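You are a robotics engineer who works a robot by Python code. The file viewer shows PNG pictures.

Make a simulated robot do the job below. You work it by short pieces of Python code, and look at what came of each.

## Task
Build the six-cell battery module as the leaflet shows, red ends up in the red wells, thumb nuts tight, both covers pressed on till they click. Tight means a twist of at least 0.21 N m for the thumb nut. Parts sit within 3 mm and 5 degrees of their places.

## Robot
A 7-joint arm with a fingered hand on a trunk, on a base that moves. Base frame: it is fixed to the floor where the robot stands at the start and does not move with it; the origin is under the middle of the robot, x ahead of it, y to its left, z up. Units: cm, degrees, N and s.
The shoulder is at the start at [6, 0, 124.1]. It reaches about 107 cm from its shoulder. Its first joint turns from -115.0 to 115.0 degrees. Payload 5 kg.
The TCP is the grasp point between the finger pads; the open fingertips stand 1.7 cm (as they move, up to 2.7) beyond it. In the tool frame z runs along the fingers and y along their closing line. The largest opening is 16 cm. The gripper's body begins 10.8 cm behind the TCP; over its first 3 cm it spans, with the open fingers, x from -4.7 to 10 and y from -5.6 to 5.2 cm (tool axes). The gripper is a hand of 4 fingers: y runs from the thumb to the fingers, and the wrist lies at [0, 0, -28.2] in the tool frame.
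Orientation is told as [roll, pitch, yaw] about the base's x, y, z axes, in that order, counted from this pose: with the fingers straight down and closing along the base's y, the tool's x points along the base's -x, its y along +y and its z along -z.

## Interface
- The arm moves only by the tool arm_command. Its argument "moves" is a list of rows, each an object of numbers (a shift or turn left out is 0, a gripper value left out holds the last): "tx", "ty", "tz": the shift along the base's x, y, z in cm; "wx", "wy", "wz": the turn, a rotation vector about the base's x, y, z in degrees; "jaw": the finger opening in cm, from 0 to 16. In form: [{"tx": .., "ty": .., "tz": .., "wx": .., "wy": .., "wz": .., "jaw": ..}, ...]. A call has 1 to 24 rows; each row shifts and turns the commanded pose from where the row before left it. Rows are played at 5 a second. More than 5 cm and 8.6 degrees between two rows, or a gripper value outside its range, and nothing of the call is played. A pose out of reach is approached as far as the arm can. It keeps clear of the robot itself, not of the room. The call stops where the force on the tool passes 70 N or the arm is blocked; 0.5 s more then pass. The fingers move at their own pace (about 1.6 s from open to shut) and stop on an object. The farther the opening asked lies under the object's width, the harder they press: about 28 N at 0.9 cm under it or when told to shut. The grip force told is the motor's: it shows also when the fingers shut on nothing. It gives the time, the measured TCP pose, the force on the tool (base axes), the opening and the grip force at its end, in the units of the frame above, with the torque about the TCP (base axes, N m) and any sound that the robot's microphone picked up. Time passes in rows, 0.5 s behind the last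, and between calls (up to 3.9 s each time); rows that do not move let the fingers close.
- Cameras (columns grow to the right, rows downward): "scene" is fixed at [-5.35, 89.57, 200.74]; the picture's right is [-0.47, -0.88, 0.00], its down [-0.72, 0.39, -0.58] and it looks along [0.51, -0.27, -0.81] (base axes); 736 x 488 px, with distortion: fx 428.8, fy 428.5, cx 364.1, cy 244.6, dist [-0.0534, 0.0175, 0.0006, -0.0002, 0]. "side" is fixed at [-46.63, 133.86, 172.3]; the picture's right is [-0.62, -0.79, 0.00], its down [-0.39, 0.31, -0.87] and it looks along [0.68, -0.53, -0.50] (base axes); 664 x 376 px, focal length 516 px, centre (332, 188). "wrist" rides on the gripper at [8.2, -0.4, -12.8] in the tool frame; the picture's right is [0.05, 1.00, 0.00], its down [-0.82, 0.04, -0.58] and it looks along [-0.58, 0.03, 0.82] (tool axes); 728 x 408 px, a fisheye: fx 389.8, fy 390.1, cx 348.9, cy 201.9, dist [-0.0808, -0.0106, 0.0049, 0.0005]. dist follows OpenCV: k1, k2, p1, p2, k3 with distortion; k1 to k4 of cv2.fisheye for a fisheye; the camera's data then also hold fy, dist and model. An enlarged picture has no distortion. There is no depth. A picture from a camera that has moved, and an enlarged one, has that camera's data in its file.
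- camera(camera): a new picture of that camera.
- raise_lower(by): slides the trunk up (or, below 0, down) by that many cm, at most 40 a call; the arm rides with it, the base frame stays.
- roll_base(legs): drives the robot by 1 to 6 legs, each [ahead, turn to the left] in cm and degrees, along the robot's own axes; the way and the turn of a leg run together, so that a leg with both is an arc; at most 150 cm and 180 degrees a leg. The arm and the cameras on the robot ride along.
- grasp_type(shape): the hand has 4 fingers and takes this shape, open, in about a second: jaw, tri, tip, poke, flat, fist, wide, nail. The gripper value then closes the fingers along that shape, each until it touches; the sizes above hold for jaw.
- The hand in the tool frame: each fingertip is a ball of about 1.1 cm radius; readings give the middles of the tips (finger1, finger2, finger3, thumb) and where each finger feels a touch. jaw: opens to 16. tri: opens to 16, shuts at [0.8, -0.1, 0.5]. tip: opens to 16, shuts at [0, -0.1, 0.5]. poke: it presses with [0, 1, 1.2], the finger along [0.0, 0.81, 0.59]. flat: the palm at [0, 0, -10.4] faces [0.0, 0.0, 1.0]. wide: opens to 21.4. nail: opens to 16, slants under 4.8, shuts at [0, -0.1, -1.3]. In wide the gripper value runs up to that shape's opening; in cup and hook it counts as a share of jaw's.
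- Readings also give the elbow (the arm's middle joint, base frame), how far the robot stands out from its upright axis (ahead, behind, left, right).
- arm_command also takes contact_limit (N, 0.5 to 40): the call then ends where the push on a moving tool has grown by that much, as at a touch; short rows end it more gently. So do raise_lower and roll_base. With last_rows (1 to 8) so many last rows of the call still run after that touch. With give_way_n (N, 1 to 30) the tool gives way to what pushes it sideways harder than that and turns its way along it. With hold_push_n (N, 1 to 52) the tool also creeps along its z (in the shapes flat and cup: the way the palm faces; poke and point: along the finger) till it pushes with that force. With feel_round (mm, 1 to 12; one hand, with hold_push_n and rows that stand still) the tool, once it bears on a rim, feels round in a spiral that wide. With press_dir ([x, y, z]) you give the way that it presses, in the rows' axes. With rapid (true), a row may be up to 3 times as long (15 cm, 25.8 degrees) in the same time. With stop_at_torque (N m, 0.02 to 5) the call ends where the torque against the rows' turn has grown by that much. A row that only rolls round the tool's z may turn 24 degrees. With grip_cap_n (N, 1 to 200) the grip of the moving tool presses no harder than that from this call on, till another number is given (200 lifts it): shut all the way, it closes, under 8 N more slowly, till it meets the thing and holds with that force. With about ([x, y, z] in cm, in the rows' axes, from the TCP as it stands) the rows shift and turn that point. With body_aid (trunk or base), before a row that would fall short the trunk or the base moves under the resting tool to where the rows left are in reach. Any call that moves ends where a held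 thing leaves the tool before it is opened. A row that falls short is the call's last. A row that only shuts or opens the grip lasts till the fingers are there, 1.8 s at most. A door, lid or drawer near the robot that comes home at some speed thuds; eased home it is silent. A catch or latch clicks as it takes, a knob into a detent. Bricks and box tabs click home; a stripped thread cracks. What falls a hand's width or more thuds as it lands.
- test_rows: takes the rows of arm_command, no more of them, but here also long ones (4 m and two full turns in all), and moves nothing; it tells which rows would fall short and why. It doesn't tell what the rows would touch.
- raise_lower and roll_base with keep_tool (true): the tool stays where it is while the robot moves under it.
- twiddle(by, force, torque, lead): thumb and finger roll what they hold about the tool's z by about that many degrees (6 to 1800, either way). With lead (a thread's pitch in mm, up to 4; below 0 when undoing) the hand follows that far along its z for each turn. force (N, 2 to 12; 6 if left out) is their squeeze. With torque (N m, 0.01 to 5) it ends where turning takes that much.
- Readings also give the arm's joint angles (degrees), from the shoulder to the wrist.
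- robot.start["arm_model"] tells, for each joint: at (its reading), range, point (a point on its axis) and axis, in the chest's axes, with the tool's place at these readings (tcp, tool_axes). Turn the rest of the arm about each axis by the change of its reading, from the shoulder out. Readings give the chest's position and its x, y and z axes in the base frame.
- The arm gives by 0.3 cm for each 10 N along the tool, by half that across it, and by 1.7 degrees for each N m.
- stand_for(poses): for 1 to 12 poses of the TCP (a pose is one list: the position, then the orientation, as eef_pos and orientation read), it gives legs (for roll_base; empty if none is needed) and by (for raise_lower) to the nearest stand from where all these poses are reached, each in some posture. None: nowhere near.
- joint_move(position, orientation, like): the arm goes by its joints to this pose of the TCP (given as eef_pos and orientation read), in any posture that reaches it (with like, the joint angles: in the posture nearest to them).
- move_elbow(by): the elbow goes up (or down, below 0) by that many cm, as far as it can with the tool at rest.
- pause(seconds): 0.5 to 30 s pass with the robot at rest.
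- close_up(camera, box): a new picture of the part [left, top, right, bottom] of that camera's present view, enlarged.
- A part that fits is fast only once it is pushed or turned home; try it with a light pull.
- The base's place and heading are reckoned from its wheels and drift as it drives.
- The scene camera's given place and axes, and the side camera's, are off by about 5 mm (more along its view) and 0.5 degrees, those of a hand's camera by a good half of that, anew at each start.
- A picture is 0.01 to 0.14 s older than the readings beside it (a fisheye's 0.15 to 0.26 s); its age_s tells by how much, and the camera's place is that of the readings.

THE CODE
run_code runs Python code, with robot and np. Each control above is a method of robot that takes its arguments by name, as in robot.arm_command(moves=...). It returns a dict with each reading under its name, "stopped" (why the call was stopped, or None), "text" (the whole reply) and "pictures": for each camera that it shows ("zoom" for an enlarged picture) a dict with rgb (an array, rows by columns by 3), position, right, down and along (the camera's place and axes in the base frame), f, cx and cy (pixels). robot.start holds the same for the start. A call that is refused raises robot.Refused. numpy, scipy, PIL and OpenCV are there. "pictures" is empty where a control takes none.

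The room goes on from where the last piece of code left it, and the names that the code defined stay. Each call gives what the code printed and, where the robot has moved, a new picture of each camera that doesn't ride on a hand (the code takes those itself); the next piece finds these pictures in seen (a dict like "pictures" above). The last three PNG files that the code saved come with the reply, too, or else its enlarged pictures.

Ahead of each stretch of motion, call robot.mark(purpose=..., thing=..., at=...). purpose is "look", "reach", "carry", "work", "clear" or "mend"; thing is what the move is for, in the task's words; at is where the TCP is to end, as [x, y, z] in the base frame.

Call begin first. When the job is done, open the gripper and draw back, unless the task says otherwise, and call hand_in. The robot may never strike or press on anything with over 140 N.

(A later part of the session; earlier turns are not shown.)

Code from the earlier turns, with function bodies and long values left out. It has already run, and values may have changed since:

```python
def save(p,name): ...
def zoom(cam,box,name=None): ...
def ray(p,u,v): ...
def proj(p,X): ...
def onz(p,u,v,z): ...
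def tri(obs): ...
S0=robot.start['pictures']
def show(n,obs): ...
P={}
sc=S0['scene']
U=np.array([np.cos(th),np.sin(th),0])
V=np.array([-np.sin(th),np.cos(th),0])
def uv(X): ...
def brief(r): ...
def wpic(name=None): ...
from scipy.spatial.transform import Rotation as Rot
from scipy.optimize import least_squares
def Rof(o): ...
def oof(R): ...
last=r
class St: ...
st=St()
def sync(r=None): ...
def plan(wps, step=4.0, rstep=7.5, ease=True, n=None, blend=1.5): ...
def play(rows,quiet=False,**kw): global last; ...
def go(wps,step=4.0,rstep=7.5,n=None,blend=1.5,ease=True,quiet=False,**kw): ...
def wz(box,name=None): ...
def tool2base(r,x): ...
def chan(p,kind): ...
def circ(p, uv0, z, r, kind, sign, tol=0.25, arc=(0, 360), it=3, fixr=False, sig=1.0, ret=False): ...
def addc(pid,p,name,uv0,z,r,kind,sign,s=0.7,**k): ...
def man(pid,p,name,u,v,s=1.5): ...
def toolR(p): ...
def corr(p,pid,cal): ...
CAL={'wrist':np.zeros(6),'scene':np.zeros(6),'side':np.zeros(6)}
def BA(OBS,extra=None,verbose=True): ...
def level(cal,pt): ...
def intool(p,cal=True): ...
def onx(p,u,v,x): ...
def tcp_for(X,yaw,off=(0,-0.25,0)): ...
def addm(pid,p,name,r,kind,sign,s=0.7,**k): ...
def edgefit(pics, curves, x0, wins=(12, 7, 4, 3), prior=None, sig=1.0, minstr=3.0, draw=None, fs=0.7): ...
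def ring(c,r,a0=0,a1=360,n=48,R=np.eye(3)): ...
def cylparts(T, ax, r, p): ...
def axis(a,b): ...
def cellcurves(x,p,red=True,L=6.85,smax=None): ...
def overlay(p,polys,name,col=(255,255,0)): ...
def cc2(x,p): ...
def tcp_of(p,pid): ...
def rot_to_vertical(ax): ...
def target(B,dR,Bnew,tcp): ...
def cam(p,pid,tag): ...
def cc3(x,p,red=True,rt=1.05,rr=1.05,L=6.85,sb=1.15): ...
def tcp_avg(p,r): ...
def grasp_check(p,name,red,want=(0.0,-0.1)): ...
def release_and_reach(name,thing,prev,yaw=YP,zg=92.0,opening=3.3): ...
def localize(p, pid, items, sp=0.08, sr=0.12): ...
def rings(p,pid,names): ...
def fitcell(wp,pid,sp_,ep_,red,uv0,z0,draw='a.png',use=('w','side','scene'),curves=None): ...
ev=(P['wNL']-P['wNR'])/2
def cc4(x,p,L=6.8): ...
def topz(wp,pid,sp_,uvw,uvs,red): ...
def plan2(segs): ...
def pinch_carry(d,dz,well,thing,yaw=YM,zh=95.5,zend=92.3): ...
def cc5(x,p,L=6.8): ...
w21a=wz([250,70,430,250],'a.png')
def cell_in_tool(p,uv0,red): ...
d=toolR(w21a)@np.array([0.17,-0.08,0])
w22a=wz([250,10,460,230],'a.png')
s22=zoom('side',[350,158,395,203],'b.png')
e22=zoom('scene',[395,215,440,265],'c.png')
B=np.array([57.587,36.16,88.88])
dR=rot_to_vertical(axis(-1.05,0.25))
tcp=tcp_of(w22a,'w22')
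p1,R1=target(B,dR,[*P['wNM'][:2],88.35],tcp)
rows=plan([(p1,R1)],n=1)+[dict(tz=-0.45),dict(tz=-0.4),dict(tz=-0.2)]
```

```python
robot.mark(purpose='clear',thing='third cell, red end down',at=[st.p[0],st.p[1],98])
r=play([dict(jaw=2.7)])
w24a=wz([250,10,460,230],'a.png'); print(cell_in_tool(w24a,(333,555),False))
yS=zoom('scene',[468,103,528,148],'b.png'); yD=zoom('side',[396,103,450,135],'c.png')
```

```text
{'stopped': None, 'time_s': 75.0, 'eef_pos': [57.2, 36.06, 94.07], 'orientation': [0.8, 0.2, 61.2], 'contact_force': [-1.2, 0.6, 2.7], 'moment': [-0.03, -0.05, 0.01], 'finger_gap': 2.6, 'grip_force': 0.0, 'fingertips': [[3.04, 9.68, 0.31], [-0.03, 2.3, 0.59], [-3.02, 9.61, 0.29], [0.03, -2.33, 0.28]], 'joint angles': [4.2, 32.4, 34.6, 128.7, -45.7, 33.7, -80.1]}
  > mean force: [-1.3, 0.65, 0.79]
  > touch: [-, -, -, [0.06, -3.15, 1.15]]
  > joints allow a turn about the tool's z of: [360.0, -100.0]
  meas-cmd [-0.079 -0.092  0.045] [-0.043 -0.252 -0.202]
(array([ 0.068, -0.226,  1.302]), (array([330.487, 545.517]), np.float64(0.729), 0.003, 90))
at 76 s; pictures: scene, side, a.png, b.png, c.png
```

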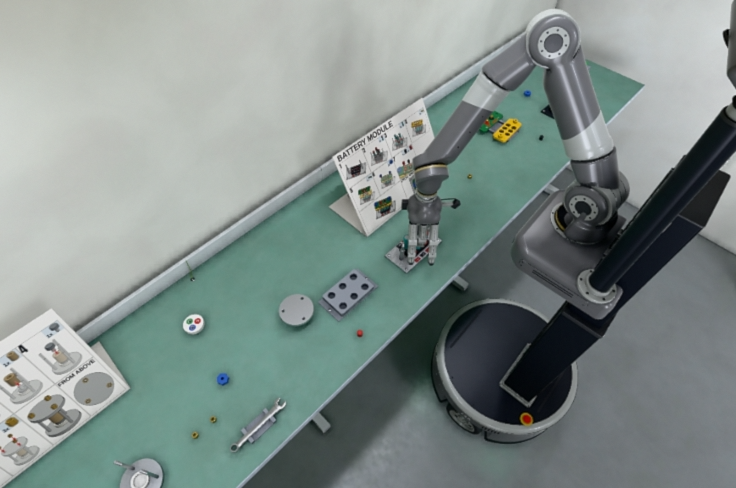

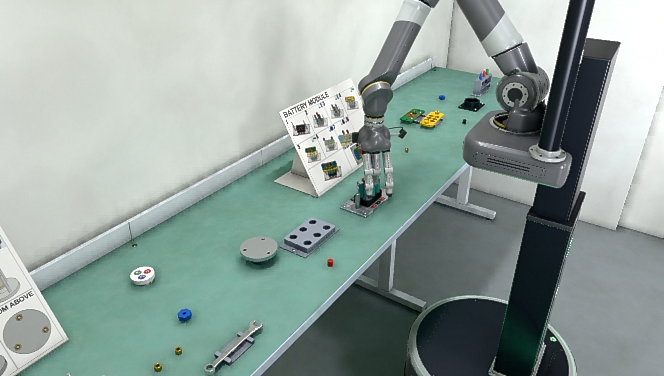

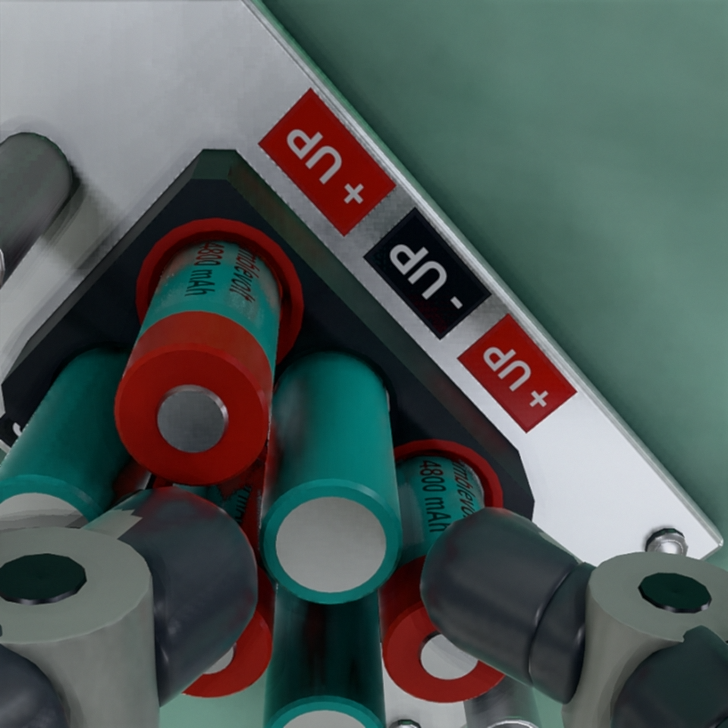

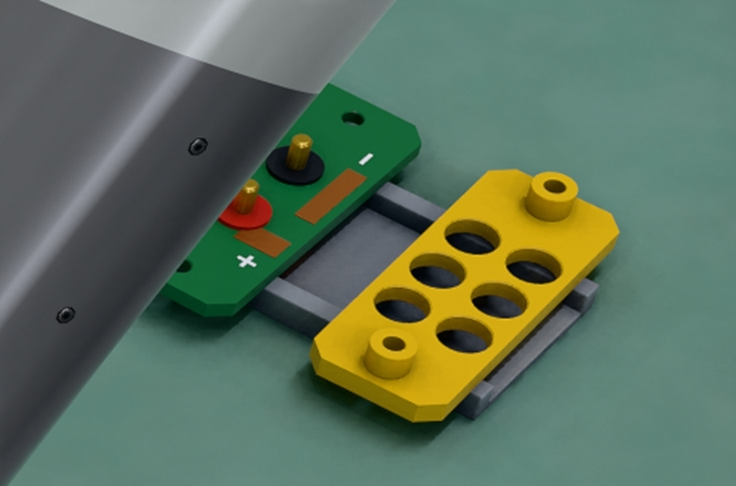

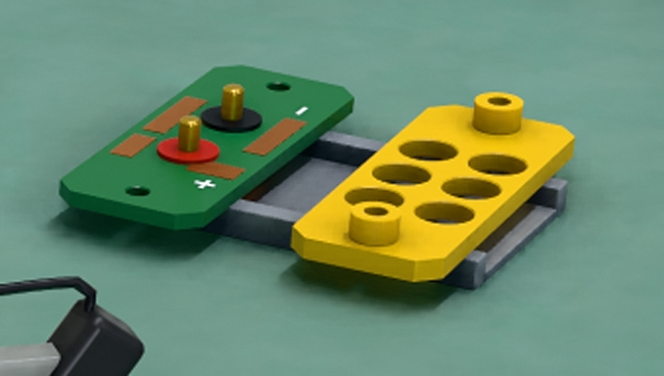

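```python
cS=corr(yS,'scene',CAL); cD=corr(yD,'side',CAL)
for n,a,b in [('yL',(393,344),(375,211)),('yR',(555,187),(499,101)),('hNL',(465,333),(444,213)),('hNR',(534,266),(497,163)),('hFR',(472,236),(428,150)),('y_endL_near',(413,407),(415,263)),('y_sideN_L',(446,405),(446,257)),('y_sideN_R',(619,231),(575,139)),('y_endR_near',(611,213),(563,125)),('y_endR_far',(520,171),(460,104)),('y_sideF_R',(488,170),(432,106)),('y_sideF_L',(313,341),(294,223)),('y_endL_far',(322,361),(303,238)),('y_bot',(414,421),(415,282)),('gR',(352,118),(278,86)),('g_endL_near',(204,304),(175,215)),('g_sideN_L',(236,302),(205,211)),('g_sideN_R',(421,139),(354,97)),('g_bot',(205,317),(176,229)),('studB',(301,140),(233,88)),('studR',(249,185),(190,120)),('rail',(476,399),(477,262)),('railbot',(476,417),(477,289))]:
    X,e=tri([(cS,*a),(cD,*b)]); print(n,X,uv(X),e)
```

```text
yL [ 88.665 -22.905  87.838] [ 78.59  -47.007  87.838] [0.01, 0.01]
yR [ 93.171 -34.468  87.845] [ 79.648 -59.371  87.845] [0.01, 0.01]
hNL [ 88.876 -26.936  86.669] [ 77.655 -50.934  86.669] [0.01, 0.01]
hNR [ 90.587 -31.637  86.898] [ 77.969 -55.926  86.898] [0.01, 0.01]
hFR [ 93.254 -30.816  86.76 ] [ 80.759 -55.892  86.76 ] [0.02, 0.02]
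y_endL_near [ 86.256 -22.407  86.769] [ 76.42  -45.849  86.769] [0.1, 0.1]
y_sideN_L [ 85.647 -23.385  86.95 ] [ 75.559 -46.615  86.95 ] [0.06, 0.06]
y_sideN_R [ 90.971 -36.365  86.564] [ 77.002 -60.571  86.564] [0.04, 0.04]
y_endR_near [ 91.734 -36.504  86.847] [ 77.695 -60.919  86.847] [0.04, 0.04]
y_endR_far [ 95.409 -34.911  86.918] [ 81.67  -60.429  86.918] [0.02, 0.02]
y_sideF_R [ 96.012 -33.907  86.893] [ 82.532 -59.636  86.893] [0.1, 0.1]
y_sideF_L [ 90.766 -20.983  87.171] [ 81.148 -45.756  87.171] [0.04, 0.04]
y_endL_far [ 89.957 -20.756  86.913] [ 80.437 -45.31   86.913] [0.04, 0.04]
y_bot [ 86.333 -22.712  85.929] [ 76.408 -46.163  85.929] [0.03, 0.03]
gR [101.503 -31.466  86.571] [ 88.489 -58.845  86.571] [0.03, 0.03]
g_endL_near [ 94.996 -19.239  86.532] [ 85.699 -45.278  86.532] [0.08, 0.08]
g_sideN_L [ 94.527 -20.364  86.554] [ 84.931 -46.225  86.554] [0.04, 0.04]
g_sideN_R [ 99.326 -33.328  86.358] [ 85.875 -60.016  86.358] [0.05, 0.05]
g_bot [ 94.829 -19.243  86.035] [ 85.537 -45.235  86.035] [0.03, 0.03]
studB [100.062 -27.375  87.916] [ 88.262 -54.513  87.916] [0.03, 0.03]
studR [ 98.803 -23.836  87.891] [ 88.053 -50.762  87.891] [0.01, 0.01]
rail [ 86.077 -25.548  86.053] [ 75.362 -48.812  86.053] [0.11, 0.11]
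railbot [ 86.343 -26.135  84.756] [ 75.451 -49.45   84.756] [0.04, 0.04]
at 76 s; pictures: none, as the robot has not moved
```

```python
csc=corr(sc,'scene',CAL); csd=corr(sd_:=S0['side'],'side',CAL)
f1=zoom('scene',[440,265,490,305],'a.png'); f2=zoom('side',[380,280,440,325],'b.png')
bS=zoom('scene',[515,82,560,148],'c.png'); bD=zoom('side',[432,88,475,130],'d.png')
def arcs(x0,legs,n=30):
    x,y,h=x0; out=[]
    for L,a in legs:
        for i in range(n):
            hm=np.radians(h+a/n/2); x+=L/n*np.cos(hm); y+=L/n*np.sin(hm); h+=a/n; out.append((x,y,h))
    return np.array(out)
x0=np.array(last['robot x, y, heading']); print(x0)
b0=[np.array([*x0[:2],0])@U,np.array([*x0[:2],0])@V,x0[2]-16.4]; print(b0)
for a1 in (-70,-80,-90,-100):
    o=least_squares(lambda z:arcs(b0,[(z[0],a1),(z[1],z[2])])[-1]-[24.5,-36.5,-18],[-10,40,50]); A=arcs(b0,[(o.x[0],a1),(o.x[1],o.x[2])])
    wl=np.stack([A[:,0]-34.5*np.sin(np.radians(A[:,2])),A[:,1]+34.5*np.cos(np.radians(A[:,2]))],1)
    print(a1,o.x,A[:,0].max(),wl[:,0].max(),np.linalg.norm(wl-[61,-31],axis=1).min(),np.linalg.norm(A[:,:2]-[61,-31],axis=1).min())
```

```text
[24.26  3.93 20.2 ]
[np.float64(24.3825589477343), np.float64(-3.079499823065756), np.float64(3.8000000000000007)]
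-70 [-139.208  155.391   48.2  ] 24.50000000000003 35.16108630593571 37.597403523816425 36.91205765058347
-80 [-130.163  148.552   58.2  ] 24.500000000000075 35.16108630593572 37.59740352381649 36.91205765058342
-90 [-120.031  140.725   68.2  ] 24.49999999999988 35.1610863059356 37.597403523816375 36.91205765058364
-100 [-108.752  131.869   78.2  ] 24.49999999766918 35.16108630360487 37.59740352526566 36.912057652919614
at 76 s; pictures: b.png, c.png, d.png
```

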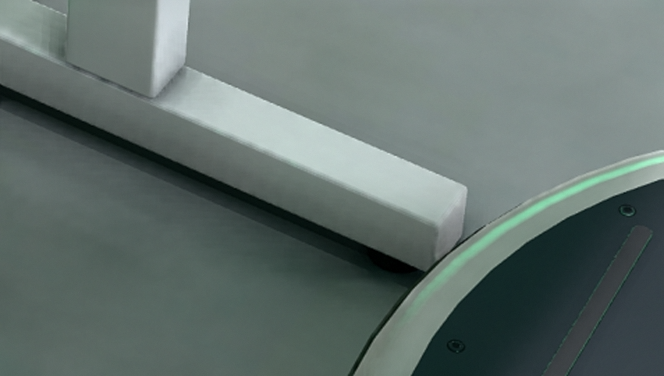

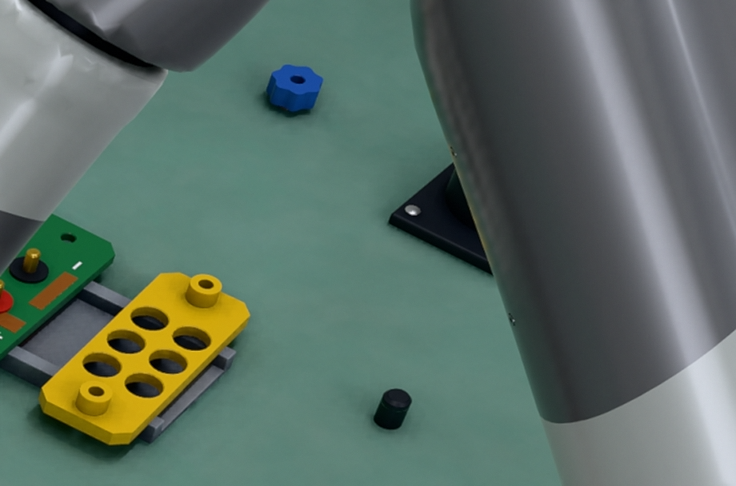

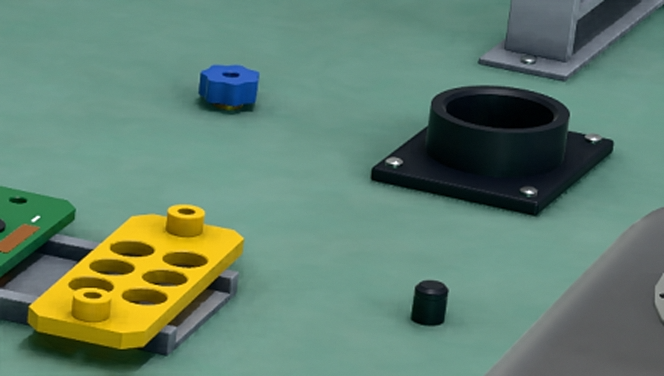

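```python
c=corr(f2,'side',CAL)
for z in (0.5,1.5,2.5): print(uv(onz(c,430,270,z)),uv(onz(c,463,234,z)))
cb=corr(bS,'scene',CAL); cd=corr(bD,'side',CAL)
for n,a,b in [('nutR',(298,79),(231,74)),('blackcap',(396,396),(431,287)),('yR',(205,285),(186,212))]:
    X,e=tri([(cb,*a),(cd,*b)]); print(n,X,uv(X),e); P[n]=X
for (L1,a1) in ((-3,-85),(-5,-80),(-2,-90)):
    o=least_squares(lambda z:arcs(b0,[(z[0],a1),(z[1],0),(6,-18-3.8-a1)])[-1][:2]-[23.8,-35],[L1,30]); legs=[(o.x[0],a1),(o.x[1],0),(6,-18-3.8-a1)]; A=arcs(b0,legs)
    wl=np.stack([A[:,0]-34.5*np.sin(np.radians(A[:,2])),A[:,1]+34.5*np.cos(np.radians(A[:,2]))],1)
    print(np.array(legs).round(1).tolist(),A[-1],A[:,0].max(),wl[:,0].max(),np.linalg.norm(wl-[61,-31],axis=1).min(),np.linalg.norm(A[:,:2]-[61,-31],axis=1).min())
```

```text
[ 63.831 -30.652   0.5  ] [ 63.64  -34.349   0.5  ]
[ 63.419 -29.65    1.5  ] [ 63.228 -33.325   1.5  ]
[ 63.006 -28.647   2.5  ] [ 62.817 -32.301   2.5  ]
nutR [107.525 -54.171  86.441] [ 87.856 -82.326  86.441] [0.0, 0.0]
blackcap [ 81.636 -39.146  86.448] [ 67.262 -60.602  86.448] [0.05, 0.05]
yR [ 93.215 -34.491  87.782] [ 79.684 -59.406  87.782] [0.02, 0.02]
[[-13.7, -85.0], [35.8, 0.0], [6.0, 63.2]] [ 23.8 -35.  -18. ] 23.92545061716721 54.19911921609318 8.822072147241451 37.414435716712475
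[[-18.5, -80.0], [38.9, 0.0], [6.0, 58.2]] [ 23.8 -35.  -18. ] 23.800000000000004 53.39296376434037 11.360999082649013 37.41443571671234
[[-9.2, -90.0], [33.0, 0.0], [6.0, 68.2]] [ 23.8 -35.  -18. ] 24.075713126793914 54.751977741180994 6.825091920396683 37.41443571671219
at 76 s; pictures: none, as the robot has not moved
```

```python
p0=st.p.copy()
r=go([([p0[0],p0[1],101],[0,0,61.3])],step=3.0,quiet=True)
w25=wpic(); w25a=wz([230,0,470,200],'a.png')
yc=(P['yL']+P['yR'])/2
robot.mark(purpose='reach',thing='yellow plate',at=[yc[0],yc[1],87.0])
r=robot.roll_base(legs=[[-9.2,-90],[33,0],[6,68.2]]); print(r['text'])
r=robot.grasp_type(shape='wide'); last=r; sync(); st.jaw=21.4; print(r['text'])
w26=wpic('b.png')
```

```text
time_s: 86.3
eef_pos: [74.89, -6.59, 101.08]
orientation: [-0.3, -0.1, 42.6]
contact_force: [0.2, 0.2, 0.9]
moment: [0.0, 0.02, 0.01]
finger_gap: 2.61
grip_force: 0.0
shape: tip
fingertips: [[3.02, 12.35, -1.46], [-0.04, 2.36, 0.67], [-3.05, 12.49, -1.47], [0.0, -2.65, 0.39]]
joint angles: [11.2, 23.3, 43.1, 128.8, -38.4, 42.7, -90.2]
elbow: [57.52, -26.41, 158.76]
trunk travel left (down, up): [-85.0, 14.0]
robot x, y, heading: [33.53, -26.32, 1.1]
stands out: [48.6, 30.2, 34.5, 34.5]
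chest position: [33.25, -26.11, 124.21]
chest axes: [[0.9997, 0.0239, 0.0002], [-0.0239, 0.9997, -0.0001], [-0.0002, 0.0001, 1.0]]
time_s: 87.2
eef_pos: [74.9, -6.58, 101.08]
orientation: [-0.3, -0.1, 42.6]
contact_force: [-0.5, 0.8, -0.2]
moment: [0.01, 0.02, 0.01]
finger_gap: 17.35
grip_force: 0.0
shape: wide
fingertips: [[3.02, 11.67, -1.12], [0.01, 11.28, -0.75], [-3.04, 11.95, -1.18], [0.06, -11.51, -1.16]]
joint angles: [11.2, 23.3, 43.2, 128.8, -38.4, 42.7, -90.2]
elbow: [57.06, -26.29, 158.28]
trunk travel left (down, up): [-85.0, 14.0]
robot x, y, heading: [33.52, -26.32, 1.1]
stands out: [51.8, 30.2, 34.5, 34.5]
chest position: [33.27, -26.1, 124.21]
chest axes: [[0.9997, 0.0239, -0.0001], [-0.0239, 0.9997, -0.0001], [0.0, 0.0001, 1.0]]
at 87 s; pictures: scene, side, a.png, b.png
```

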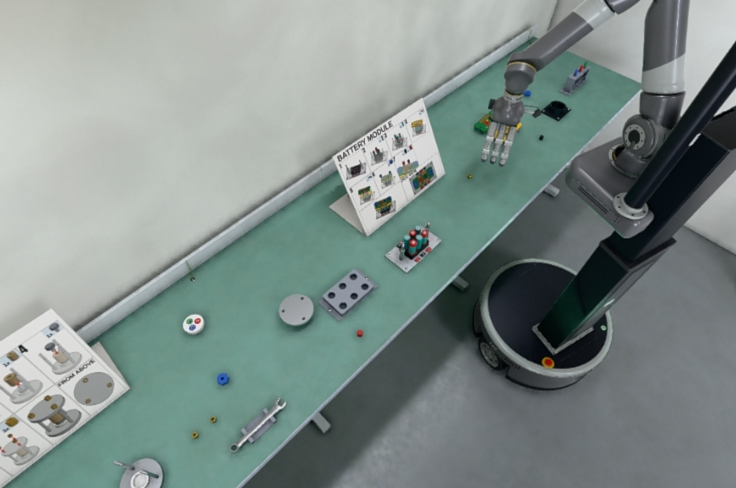

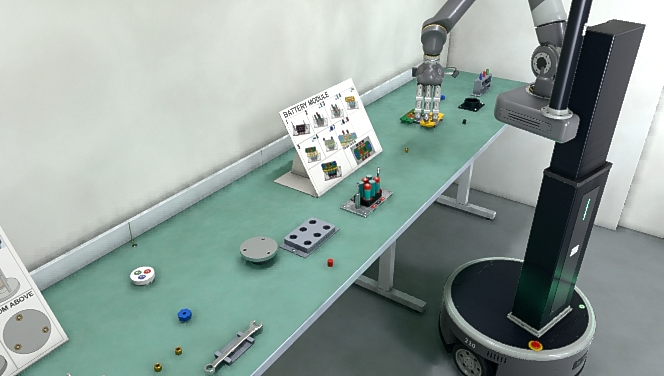

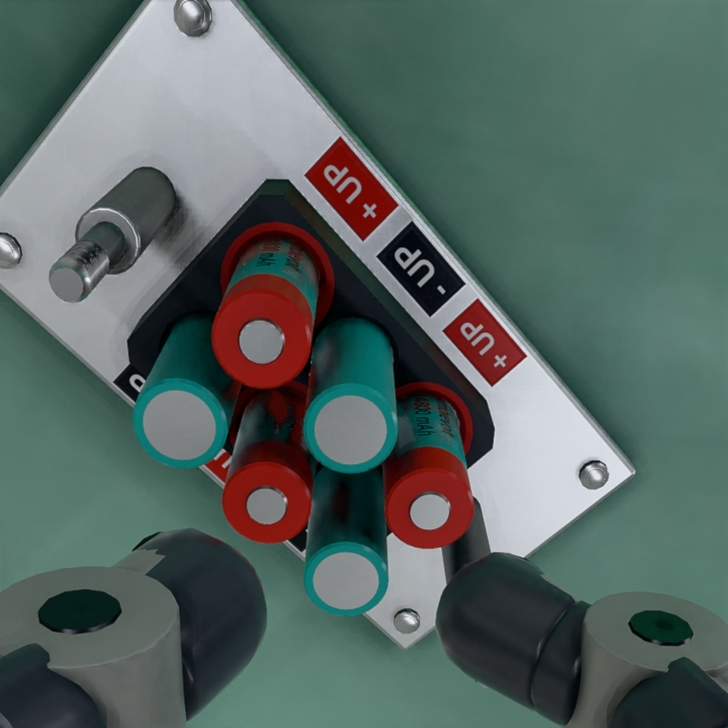

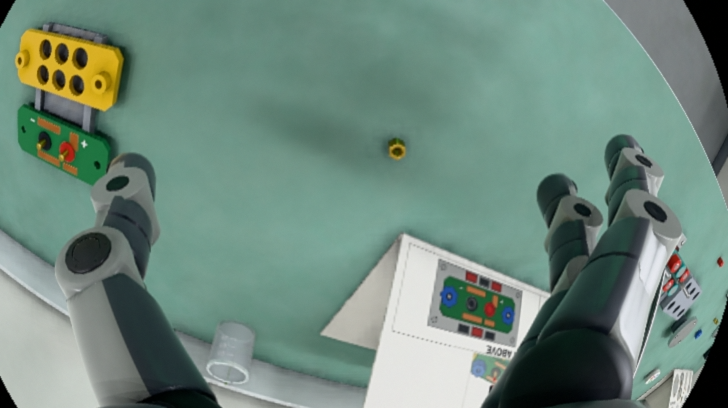

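```python
c26=corr(w26,'w26',CAL)
for n,q in [('yL',(101,83)),('yR',(21,60)),('brass',(397,151)),('lfBR',(403,233)),('gL',(96,167))]:
    X=onz(c26,*q,P[n][2]); print(n,X,P[n],X-P[n])
```

```text
yL [ 88.13  -22.277  87.828] [ 88.694 -22.876  87.828] [-0.564  0.599  0.   ]
yR [ 92.835 -33.722  87.782] [ 93.215 -34.491  87.782] [-0.379  0.769  0.   ]
brass [76.601  0.565 86.217] [76.71   0.652 86.217] [-0.109 -0.088  0.   ]
lfBR [82.17   8.047 85.372] [82.677  7.664 85.372] [-0.508  0.383  0.   ]
gL [ 97.509 -19.231  86.478] [ 97.467 -19.892  86.478] [0.043 0.66  0.   ]
at 87 s; pictures: none, as the robot has not moved
```

```python
yc=(P['yL']+P['yR'])/2+np.array([-0.45,0.68,0])
def go2(wps,**kw):
    # as go, with a short last row so that pictures show the arm at rest
    k={a:kw.pop(a) for a in ('step','rstep','blend','n') if a in kw}
    rows=plan(wps,**k); l=rows[-1]
    a={q:(v*0.8 if q!='jaw' else v) for q,v in l.items()}; b={q:(v*0.2 if q!='jaw' else v) for q,v in l.items()}
    return play(rows[:-1]+[a,b],**kw)
r=go2([([yc[0]-2,yc[1]+3,97],[0,0,23],17.8),([yc[0],yc[1],92.0],[0,0,21.3],17.5)],blend=2.5)
w27=wpic('b.png'); w27a=wz([170,30,530,260],'a.png')
```

```text
{'stopped': None, 'time_s': 89.7, 'eef_pos': [90.32, -27.82, 91.92], 'orientation': [0.2, 0.0, 21.4], 'contact_force': [-0.5, -0.4, 0.2], 'moment': [-0.03, -0.01, -0.02], 'finger_gap': 17.34, 'grip_force': 0.0, 'fingertips': [[3.0, 9.8, 0.14], [-0.01, 9.93, 0.19], [-3.03, 9.8, 0.15], [0.02, -10.07, -0.09]], 'joint angles': [25.4, 42.5, 26.8, 109.8, -42.1, 40.9, -98.8]}
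  > joints allow a turn about the tool's z of: [360.0, -90.0]
  meas-cmd [-0.184  0.184 -0.08 ] [0.186 0.073 0.1  ]
at 90 s; pictures: scene, side, b.png, a.png
```

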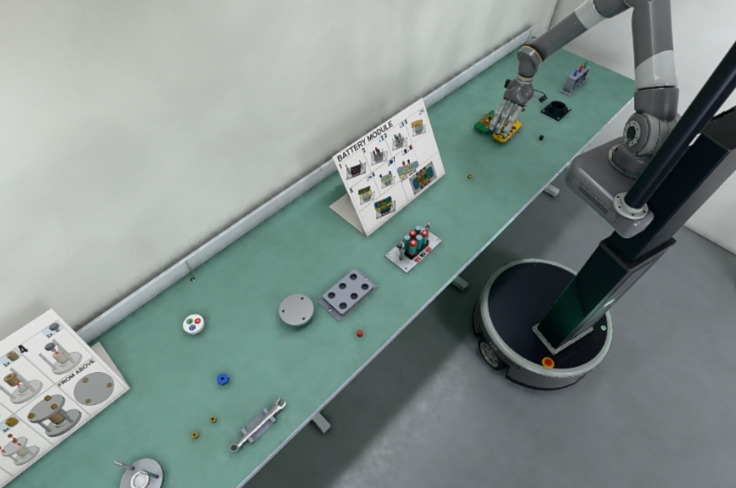

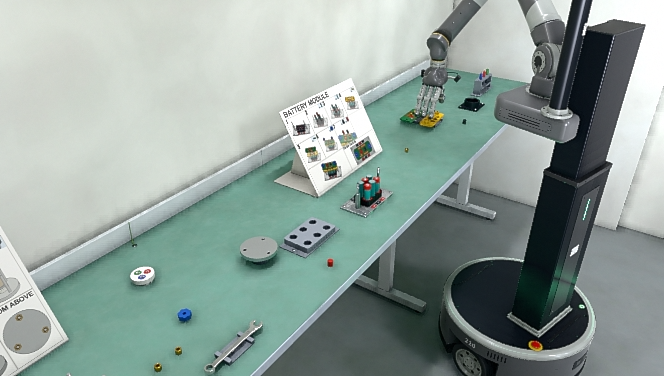

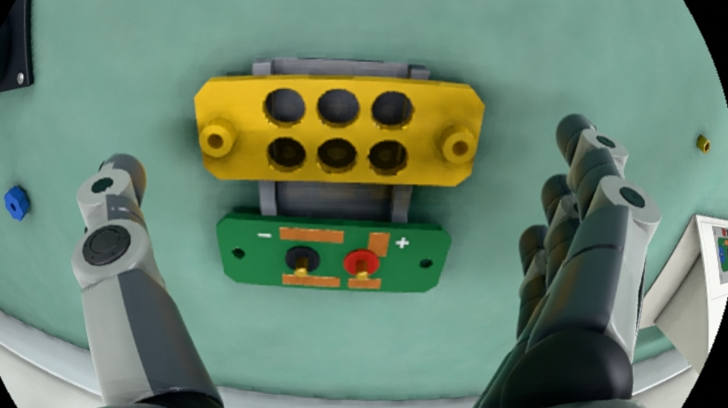

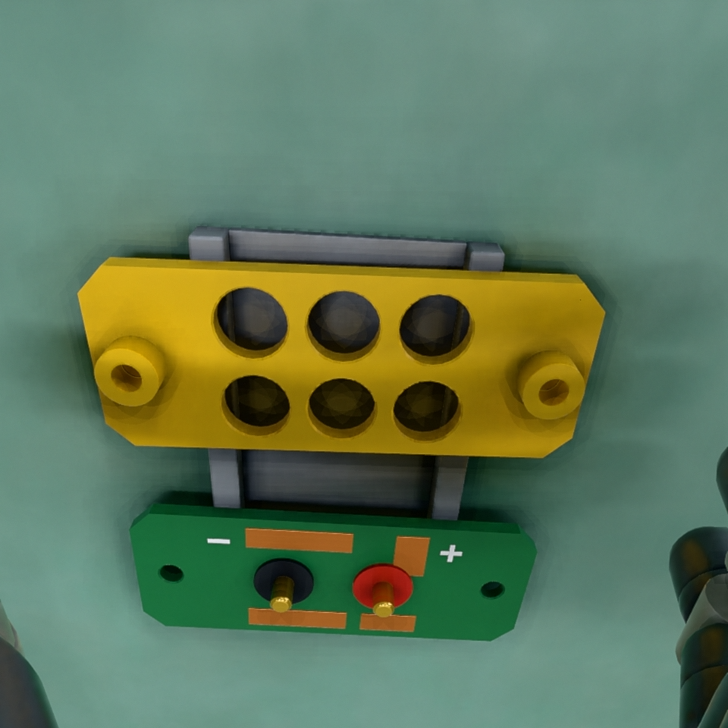

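```python
w27b=wz([195,60,345,190],'b.png'); w27c=wz([345,60,495,190],'c.png'); w27d=wz([215,190,460,300])
print(np.linalg.norm(P['postL']-P['postR']),np.linalg.norm(ev),np.linalg.norm(P['wFM']-P['wNM']),(P['postL']+P['postR'])/2,(P['wFM']+P['wNM'])/2)
PH=6.226; PV=2.707; PU=1.353
def PR(x): return Rot.from_euler('z',x[3],degrees=True).as_matrix()@Rot.from_euler('xy',x[4:6],degrees=True).as_matrix()
def seg(a,b,n=16): return np.array(a,float)+(np.array(b,float)-np.array(a,float))*np.linspace(0,1,n)[:,None]
YD=dict(rh=1.13,hw=2.85,hl=7.6,th=0.8,bh=1.0,rb=1.0,ri=0.45)
def ycurves(x,p,D=None,ends=True):
    D=dict(YD,**(D or {})); R=PR(x); cs=[]  # origin: middle of the top face; x depth, y along
    for a in(-PU,PU):
        for b in(-PV,0,PV): cs.append(ring([a,b,0],D['rh'],100,260,16)); cs.append(ring([a,b,0],D['rh'],-60,60,10))
    cs.append(seg([D['hw'],-6,0],[D['hw'],6,0],30)); cs.append(seg([-D['hw'],-6,-D['th']],[-D['hw'],6,-D['th']],30))
    for s in(-1,1):
        if ends: cs.append(seg([-1.8,s*D['hl'],0],[-0.6,s*D['hl'],0],8))
        cs.append(ring([0,s*PH,D['bh']],D['ri'],0,345,24)); cs.append(ring([0,s*PH,D['bh']],D['rb'],-70,70,14))
    return [c@R.T+x[:3] for c in cs]
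pics=[cam(w27a,'w27','w'),cam(w27b,'w27','w'),cam(w27c,'w27','w')]
a=onz(pics[0],126,378,87.85); b=onz(pics[0],552,392,87.85); print(a,b,np.linalg.norm(a-b))
yaw0=np.degrees(np.arctan2(*(b-a)[[1,0]]))-90; x0=[*((a+b)/2)[:2],86.85,yaw0,0,0]
ks=list(YD)
x,sd,q=edgefit(pics[:1],ycurves,x0,wins=(8,5,3),minstr=2); print(x,q)
x,sd,q=edgefit(pics,lambda x,p:ycurves(x[:6],p,dict(zip(ks,x[6:]))),[*x,*YD.values()],wins=(8,5,4,3),minstr=1.5,draw='a.png',prior=lambda x:[x[4]*3,x[5]*3]); print(x,sd,q)
xy=x
```

```text
12.452241165545585 2.704660066808323 2.7045900935167912 [58.708 36.553 94.414] [58.704 36.556 87.907]
[ 93.143 -34.015  87.85 ] [ 88.54  -22.535  87.85 ] 12.368613052947934
[ 90.921 -28.196  86.696  21.375  -0.698  -2.065] (1.21, 140, 308)
[ 90.867 -28.239  86.743  21.821  -0.124  -0.361   1.074   2.947   7.555   0.63    1.045   0.912   0.432] [0.004 0.002 0.01  0.032 0.06  0.143 0.001 0.005 0.006 0.02  0.01  0.004 0.003] (0.25, 581, 616)
at 90 s; pictures: b.png, c.png
```

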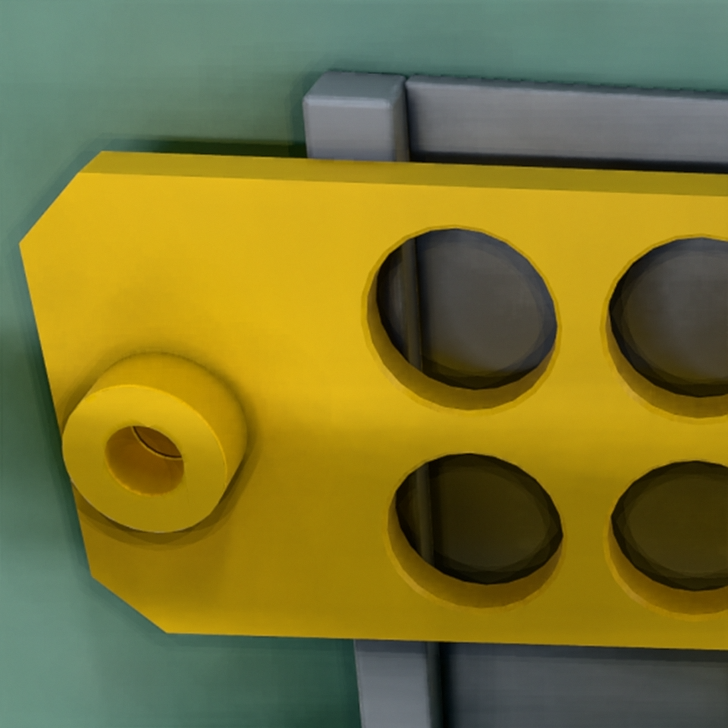

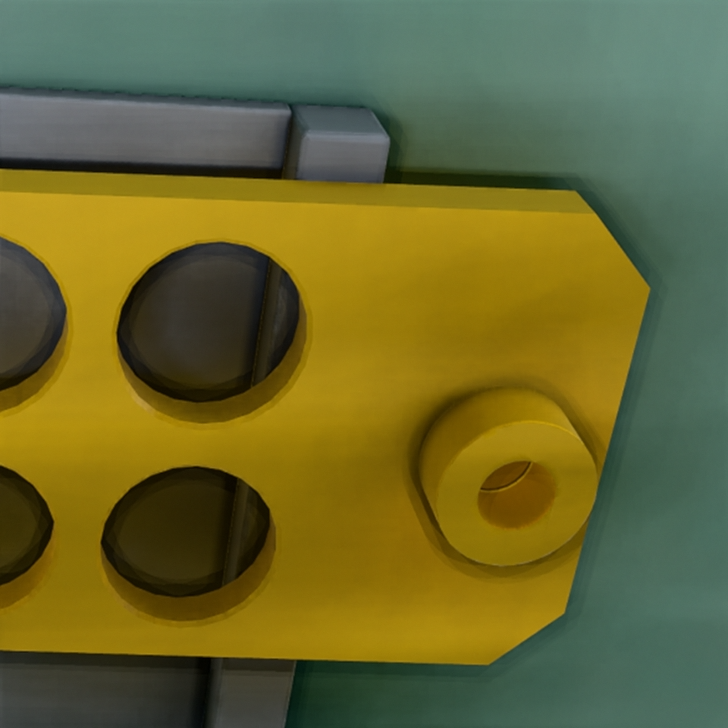

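```python
tcp=tcp_avg(w27a,last); print(tcp,tcp_of(w27a,'x'))
want=tcp_for([90.867,-28.239,86.98],21.8,(0.0,-0.17,0))
dlt=want-tcp_of(w27a,'x'); dlt[2]=86.98-tcp[2]; print(dlt)
p1=st.p+dlt
r=go2([([p1[0],p1[1],89],[-0.1,0,21.7],17.0),(p1,None,16.6)],step=2.0,blend=0.5)
w28a=wz([110,80,600,260],'a.png'); w28=wpic('b.png'); zoom('side',[400,95,455,135],'c.png')
```

```text
[ 90.39  -27.788  91.937] [ 90.46  -27.755  91.953]
[ 0.344 -0.326 -4.957]
{'stopped': None, 'time_s': 91.0, 'eef_pos': [90.85, -28.17, 86.86], 'orientation': [0.1, 0.0, 21.4], 'contact_force': [0.4, -0.4, -0.4], 'moment': [0.0, -0.01, -0.01], 'finger_gap': 16.51, 'grip_force': 0.1, 'fingertips': [[3.0, 9.42, 0.41], [0.0, 9.4, 0.48], [-2.92, 9.32, 0.51], [-0.03, -9.54, 0.24]], 'joint angles': [23.1, 48.5, 23.4, 107.7, -44.1, 36.1, -95.5]}
  > joints allow a turn about the tool's z of: [360.0, -90.0]
  meas-cmd [ 0.002  0.16  -0.183] [ 0.186  0.073 -0.3  ]
at 91 s; pictures: scene, side, a.png, b.png, c.png
```

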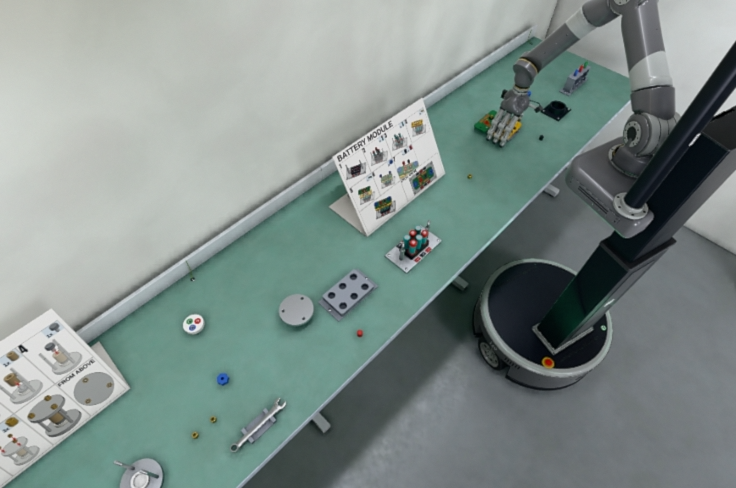

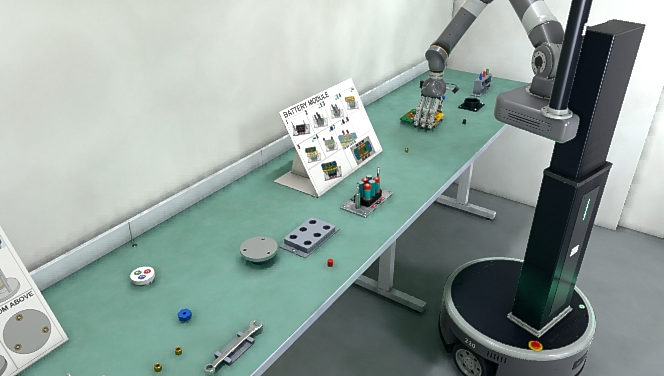

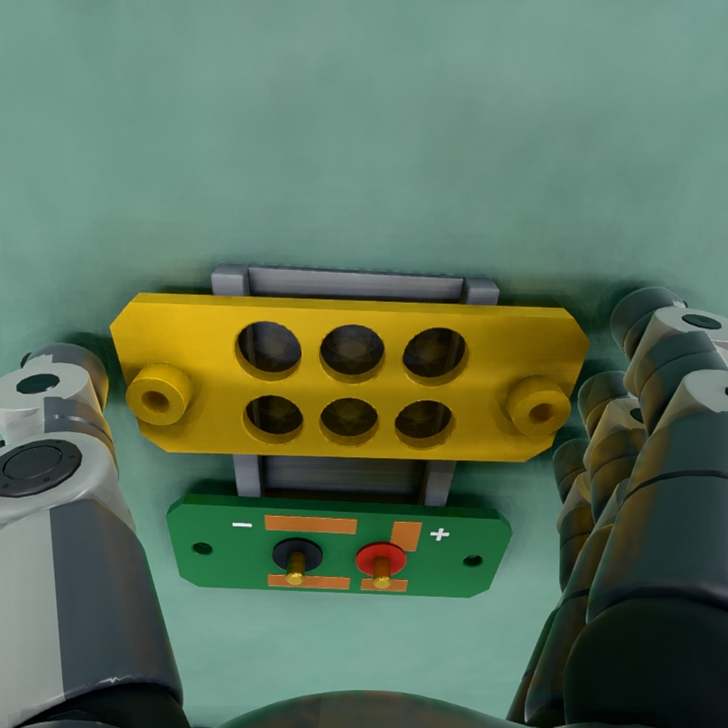

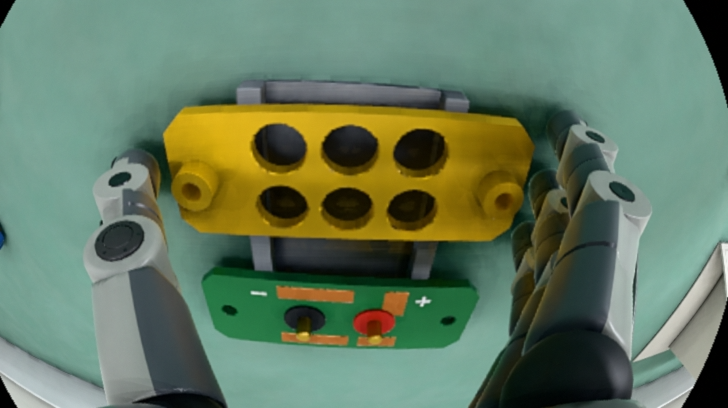

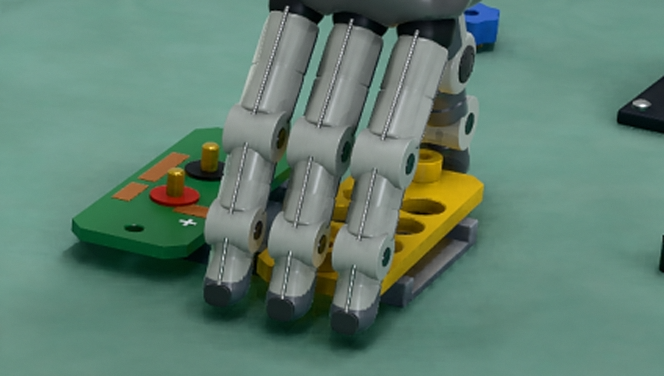

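```python
YD=dict(rh=1.13,hw=2.92,hl=7.555,th=0.8,bh=1.02,rb=0.912,ri=0.432,rh2=1.13,zh=0.6)
def ycurves(x,p,D=None,ends=True,far=True):
    D=dict(YD,**(D or {})); R=PR(x); cs=[]
    for a in(-PU,PU):
        for b in(-PV,0,PV):
            cs.append(ring([a,b,0],D['rh'],125,235,14))
            if far: cs.append(ring([a,b,-D['zh']],D['rh2'],-45,45,10))
    cs.append(seg([D['hw'],-6,0],[D['hw'],6,0],30)); cs.append(seg([-D['hw'],-6,-D['th']],[-D['hw'],6,-D['th']],30)); cs.append(seg([-D['hw'],-6,0],[-D['hw'],6,0],30))
    for s in(-1,1):
        if ends: cs.append(seg([-1.8,s*D['hl'],0],[-0.8,s*D['hl'],0],8))
        cs.append(ring([0,s*PH,D['bh']],D['ri'],0,345,24)); cs.append(ring([0,s*PH,D['bh']],D['rb'],-70,70,14))
    return [c@R.T+x[:3] for c in cs]
w28b=wz([160,95,350,245]); w28c=wz([345,95,535,245])
ks=list(YD)
pics=[cam(w27b,'w27','w'),cam(w27c,'w27','w')]
x,sd,q=edgefit(pics,lambda x,p:ycurves(x[:6],p,dict(zip(ks,x[6:]))),[*xy[:6],*YD.values()],wins=(8,5,4,3),minstr=1.2,prior=lambda x:[x[4]*3,x[5]*3]); print(x,sd,q)
YD.update(dict(zip(ks,x[6:])))
pics=[cam(w28b,'w28','w'),cam(w28c,'w28','w')]
x,sd,q=edgefit(pics,ycurves,x[:6],wins=(14,8,5,4,3),minstr=1.2,draw='a.png'); print(x,sd,q)
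print(toolR(w28b).T@(x[:3]-tcp_of(w28b,'w28')),oof(toolR(w28b)))
```

```text
[ 90.88  -28.232  86.764  21.823  -0.14   -0.57    1.094   2.91    7.547   0.825   0.999   0.915   0.428   1.069   0.643] [0.007 0.004 0.018 0.036 0.076 0.21  0.003 0.004 0.009 0.016 0.015 0.006 0.003 0.013 0.029] (0.25, 311, 327)
[ 90.812 -28.374  86.806  21.832   0.062  -0.432] [0.002 0.003 0.004 0.038 0.056 0.051] (0.26, 281, 331)
[ 0.133 -0.055  0.066] [ 0.177 -0.003 21.323]
at 91 s; pictures: a.png
```

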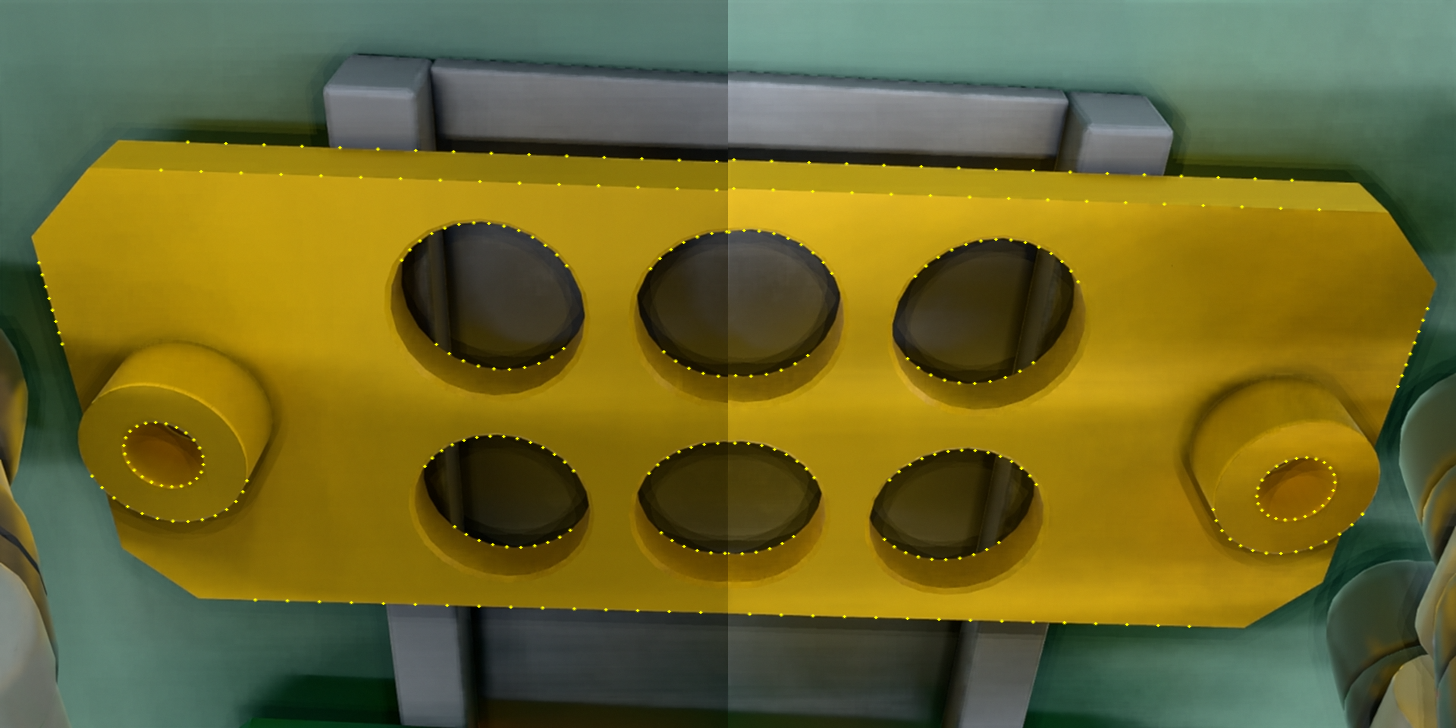

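```python
r=play([dict(jaw=12.5)],grip_cap_n=14)
w29b=wz([160,95,350,245]); w29c=wz([345,95,535,245])
pics=[cam(w29b,'w29','w'),cam(w29c,'w29','w')]
x,sd,q=edgefit(pics,ycurves,x[:6],wins=(14,8,5,4,3),minstr=1.2,draw='a.png'); print(x,sd,q)
print(toolR(w29b).T@(x[:3]-tcp_of(w29b,'w29')),oof(toolR(w29b)))
zoom('side',[400,95,455,135],'c.png')
```

```text
{'stopped': None, 'time_s': 92.1, 'eef_pos': [90.87, -28.2, 86.91], 'orientation': [0.0, -0.1, 21.4], 'contact_force': [0.4, -0.5, 0.6], 'moment': [-0.02, 0.02, 0.01], 'finger_gap': 14.15, 'grip_force': 13.8, 'fingertips': [[2.95, 8.0, 0.68], [0.01, 8.36, 0.51], [-3.0, 7.55, 0.73], [0.05, -8.56, 0.41]], 'joint angles': [23.0, 48.4, 23.4, 107.7, -44.2, 36.0, -95.4]}
  > mean force: [0.26, 0.3, 0.12]
  > touch: [[2.5, 7.38, 0.52], [-0.02, 7.35, 0.38], [-2.38, 6.95, 0.73], [-0.12, -7.56, 0.02]]
  > joints allow a turn about the tool's z of: [360.0, -90.0]
  meas-cmd [ 0.022  0.13  -0.133] [ 0.13  -0.056 -0.3  ]
[ 90.969 -28.678  86.905  21.64    0.353  -0.333] [0.003 0.003 0.004 0.039 0.056 0.049] (0.25, 280, 330)
[ 0.1   -0.366  0.008] [ 0.086 -0.031 21.318]
at 92 s; pictures: scene, side, a.png, c.png
```

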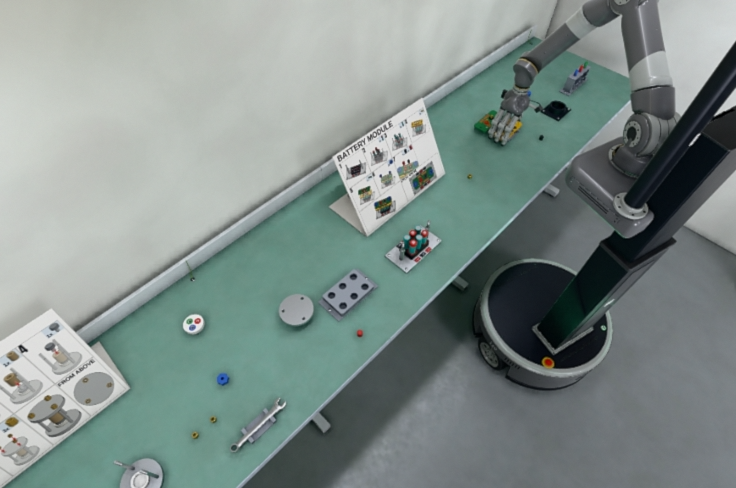

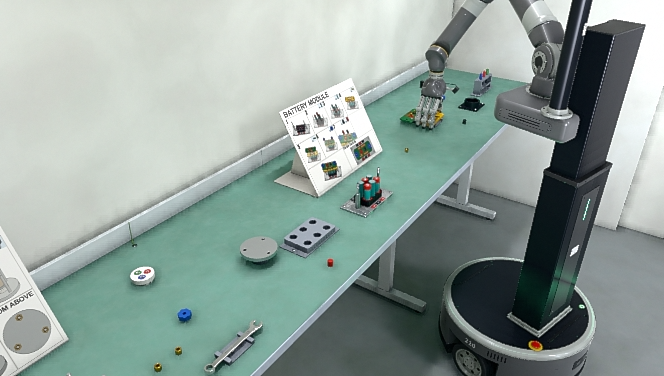

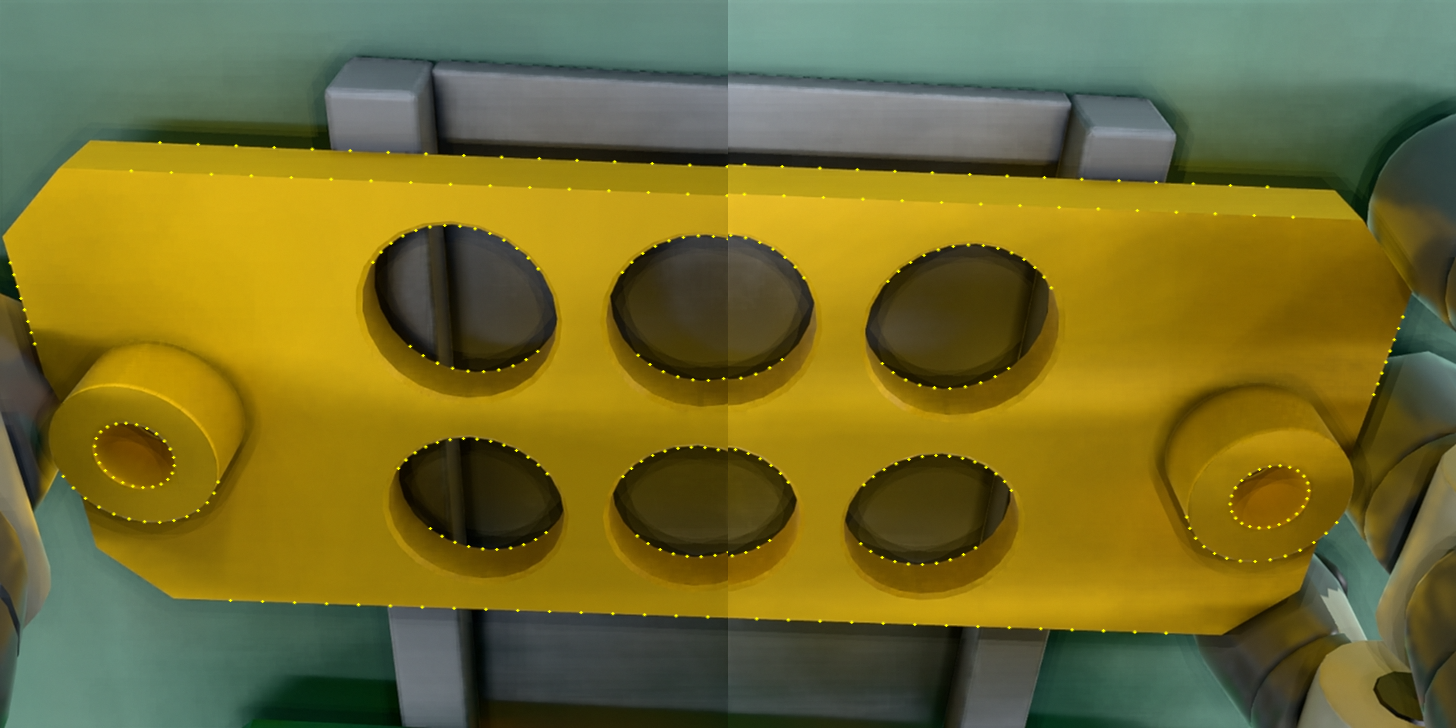

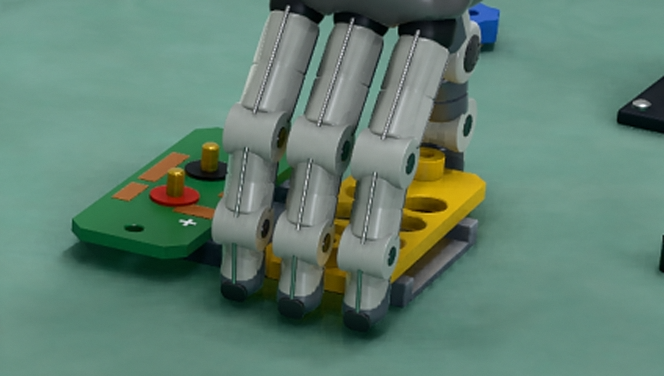

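```python
MC=(P['postL']+P['postR'])/2; MY=np.degrees(np.arctan2(*(P['postL']-P['postR'])[[1,0]]))-90; print(MC,MY)
g=tcp_for(MC+np.array([-0.3,0.3,0]),MY-0.3,(0.1,-0.37,0))
robot.mark(purpose='carry',thing='yellow plate',at=[g[0],g[1],92.0])
p0=st.p.copy()
mid=69*U-20*V
rows=plan([([p0[0],p0[1],90],None),([p0[0]-1.5,p0[1]+1.5,95],None),([mid[0],mid[1],99],[0,0,19]),([g[0],g[1],99],[0,0,MY-0.1]),([g[0],g[1],96.3],None)],step=3.8,blend=2.0)
print(len(rows),robot.test_rows(moves=rows[:24])['text'])
r=go2([([p0[0],p0[1],90],None),([p0[0]-1.5,p0[1]+1.5,95],None),([mid[0],mid[1],99],[0,0,19]),([g[0],g[1],99],[0,0,MY-0.1]),([g[0],g[1],96.3],None)],step=4.2,blend=2.0)
w30=wpic('a.png'); s30=zoom('side',[335,155,400,215],'b.png'); e30=zoom('scene',[380,210,450,275],'c.png')
```

```text
[58.708 36.553 94.414] 17.667106790877455
24 every row is in reach
fingertips at the last pose, as now bent (base frame): [[53.1, 44.1, 95.6], [55.9, 45.2, 95.6], [58.9, 45.5, 95.5], [60.9, 29.1, 95.8]]
{'stopped': None, 'time_s': 97.3, 'eef_pos': [58.42, 37.48, 96.06], 'orientation': [0.0, 0.0, 17.5], 'contact_force': [-0.2, -0.5, -0.3], 'moment': [0.02, 0.01, 0.0], 'finger_gap': 13.84, 'grip_force': 13.9, 'fingertips': [[2.94, 7.87, 0.66], [-0.02, 8.08, 0.6], [-3.01, 7.39, 0.72], [-0.03, -8.73, 0.42]], 'joint angles': [-53.7, 55.4, 30.2, 76.2, -47.9, 66.0, -34.5]}
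  > touch: [[2.39, 7.23, 0.66], [-0.05, 7.33, 0.55], [-2.39, 6.86, 0.69], [0.03, -7.59, -0.02]]
  > joints allow a turn about the tool's z of: [260.0, -140.0]
  meas-cmd [ 0.027  0.244 -0.24 ] [ 0.     0.    -0.067]
at 97 s; pictures: scene, side, a.png, b.png, c.png
```

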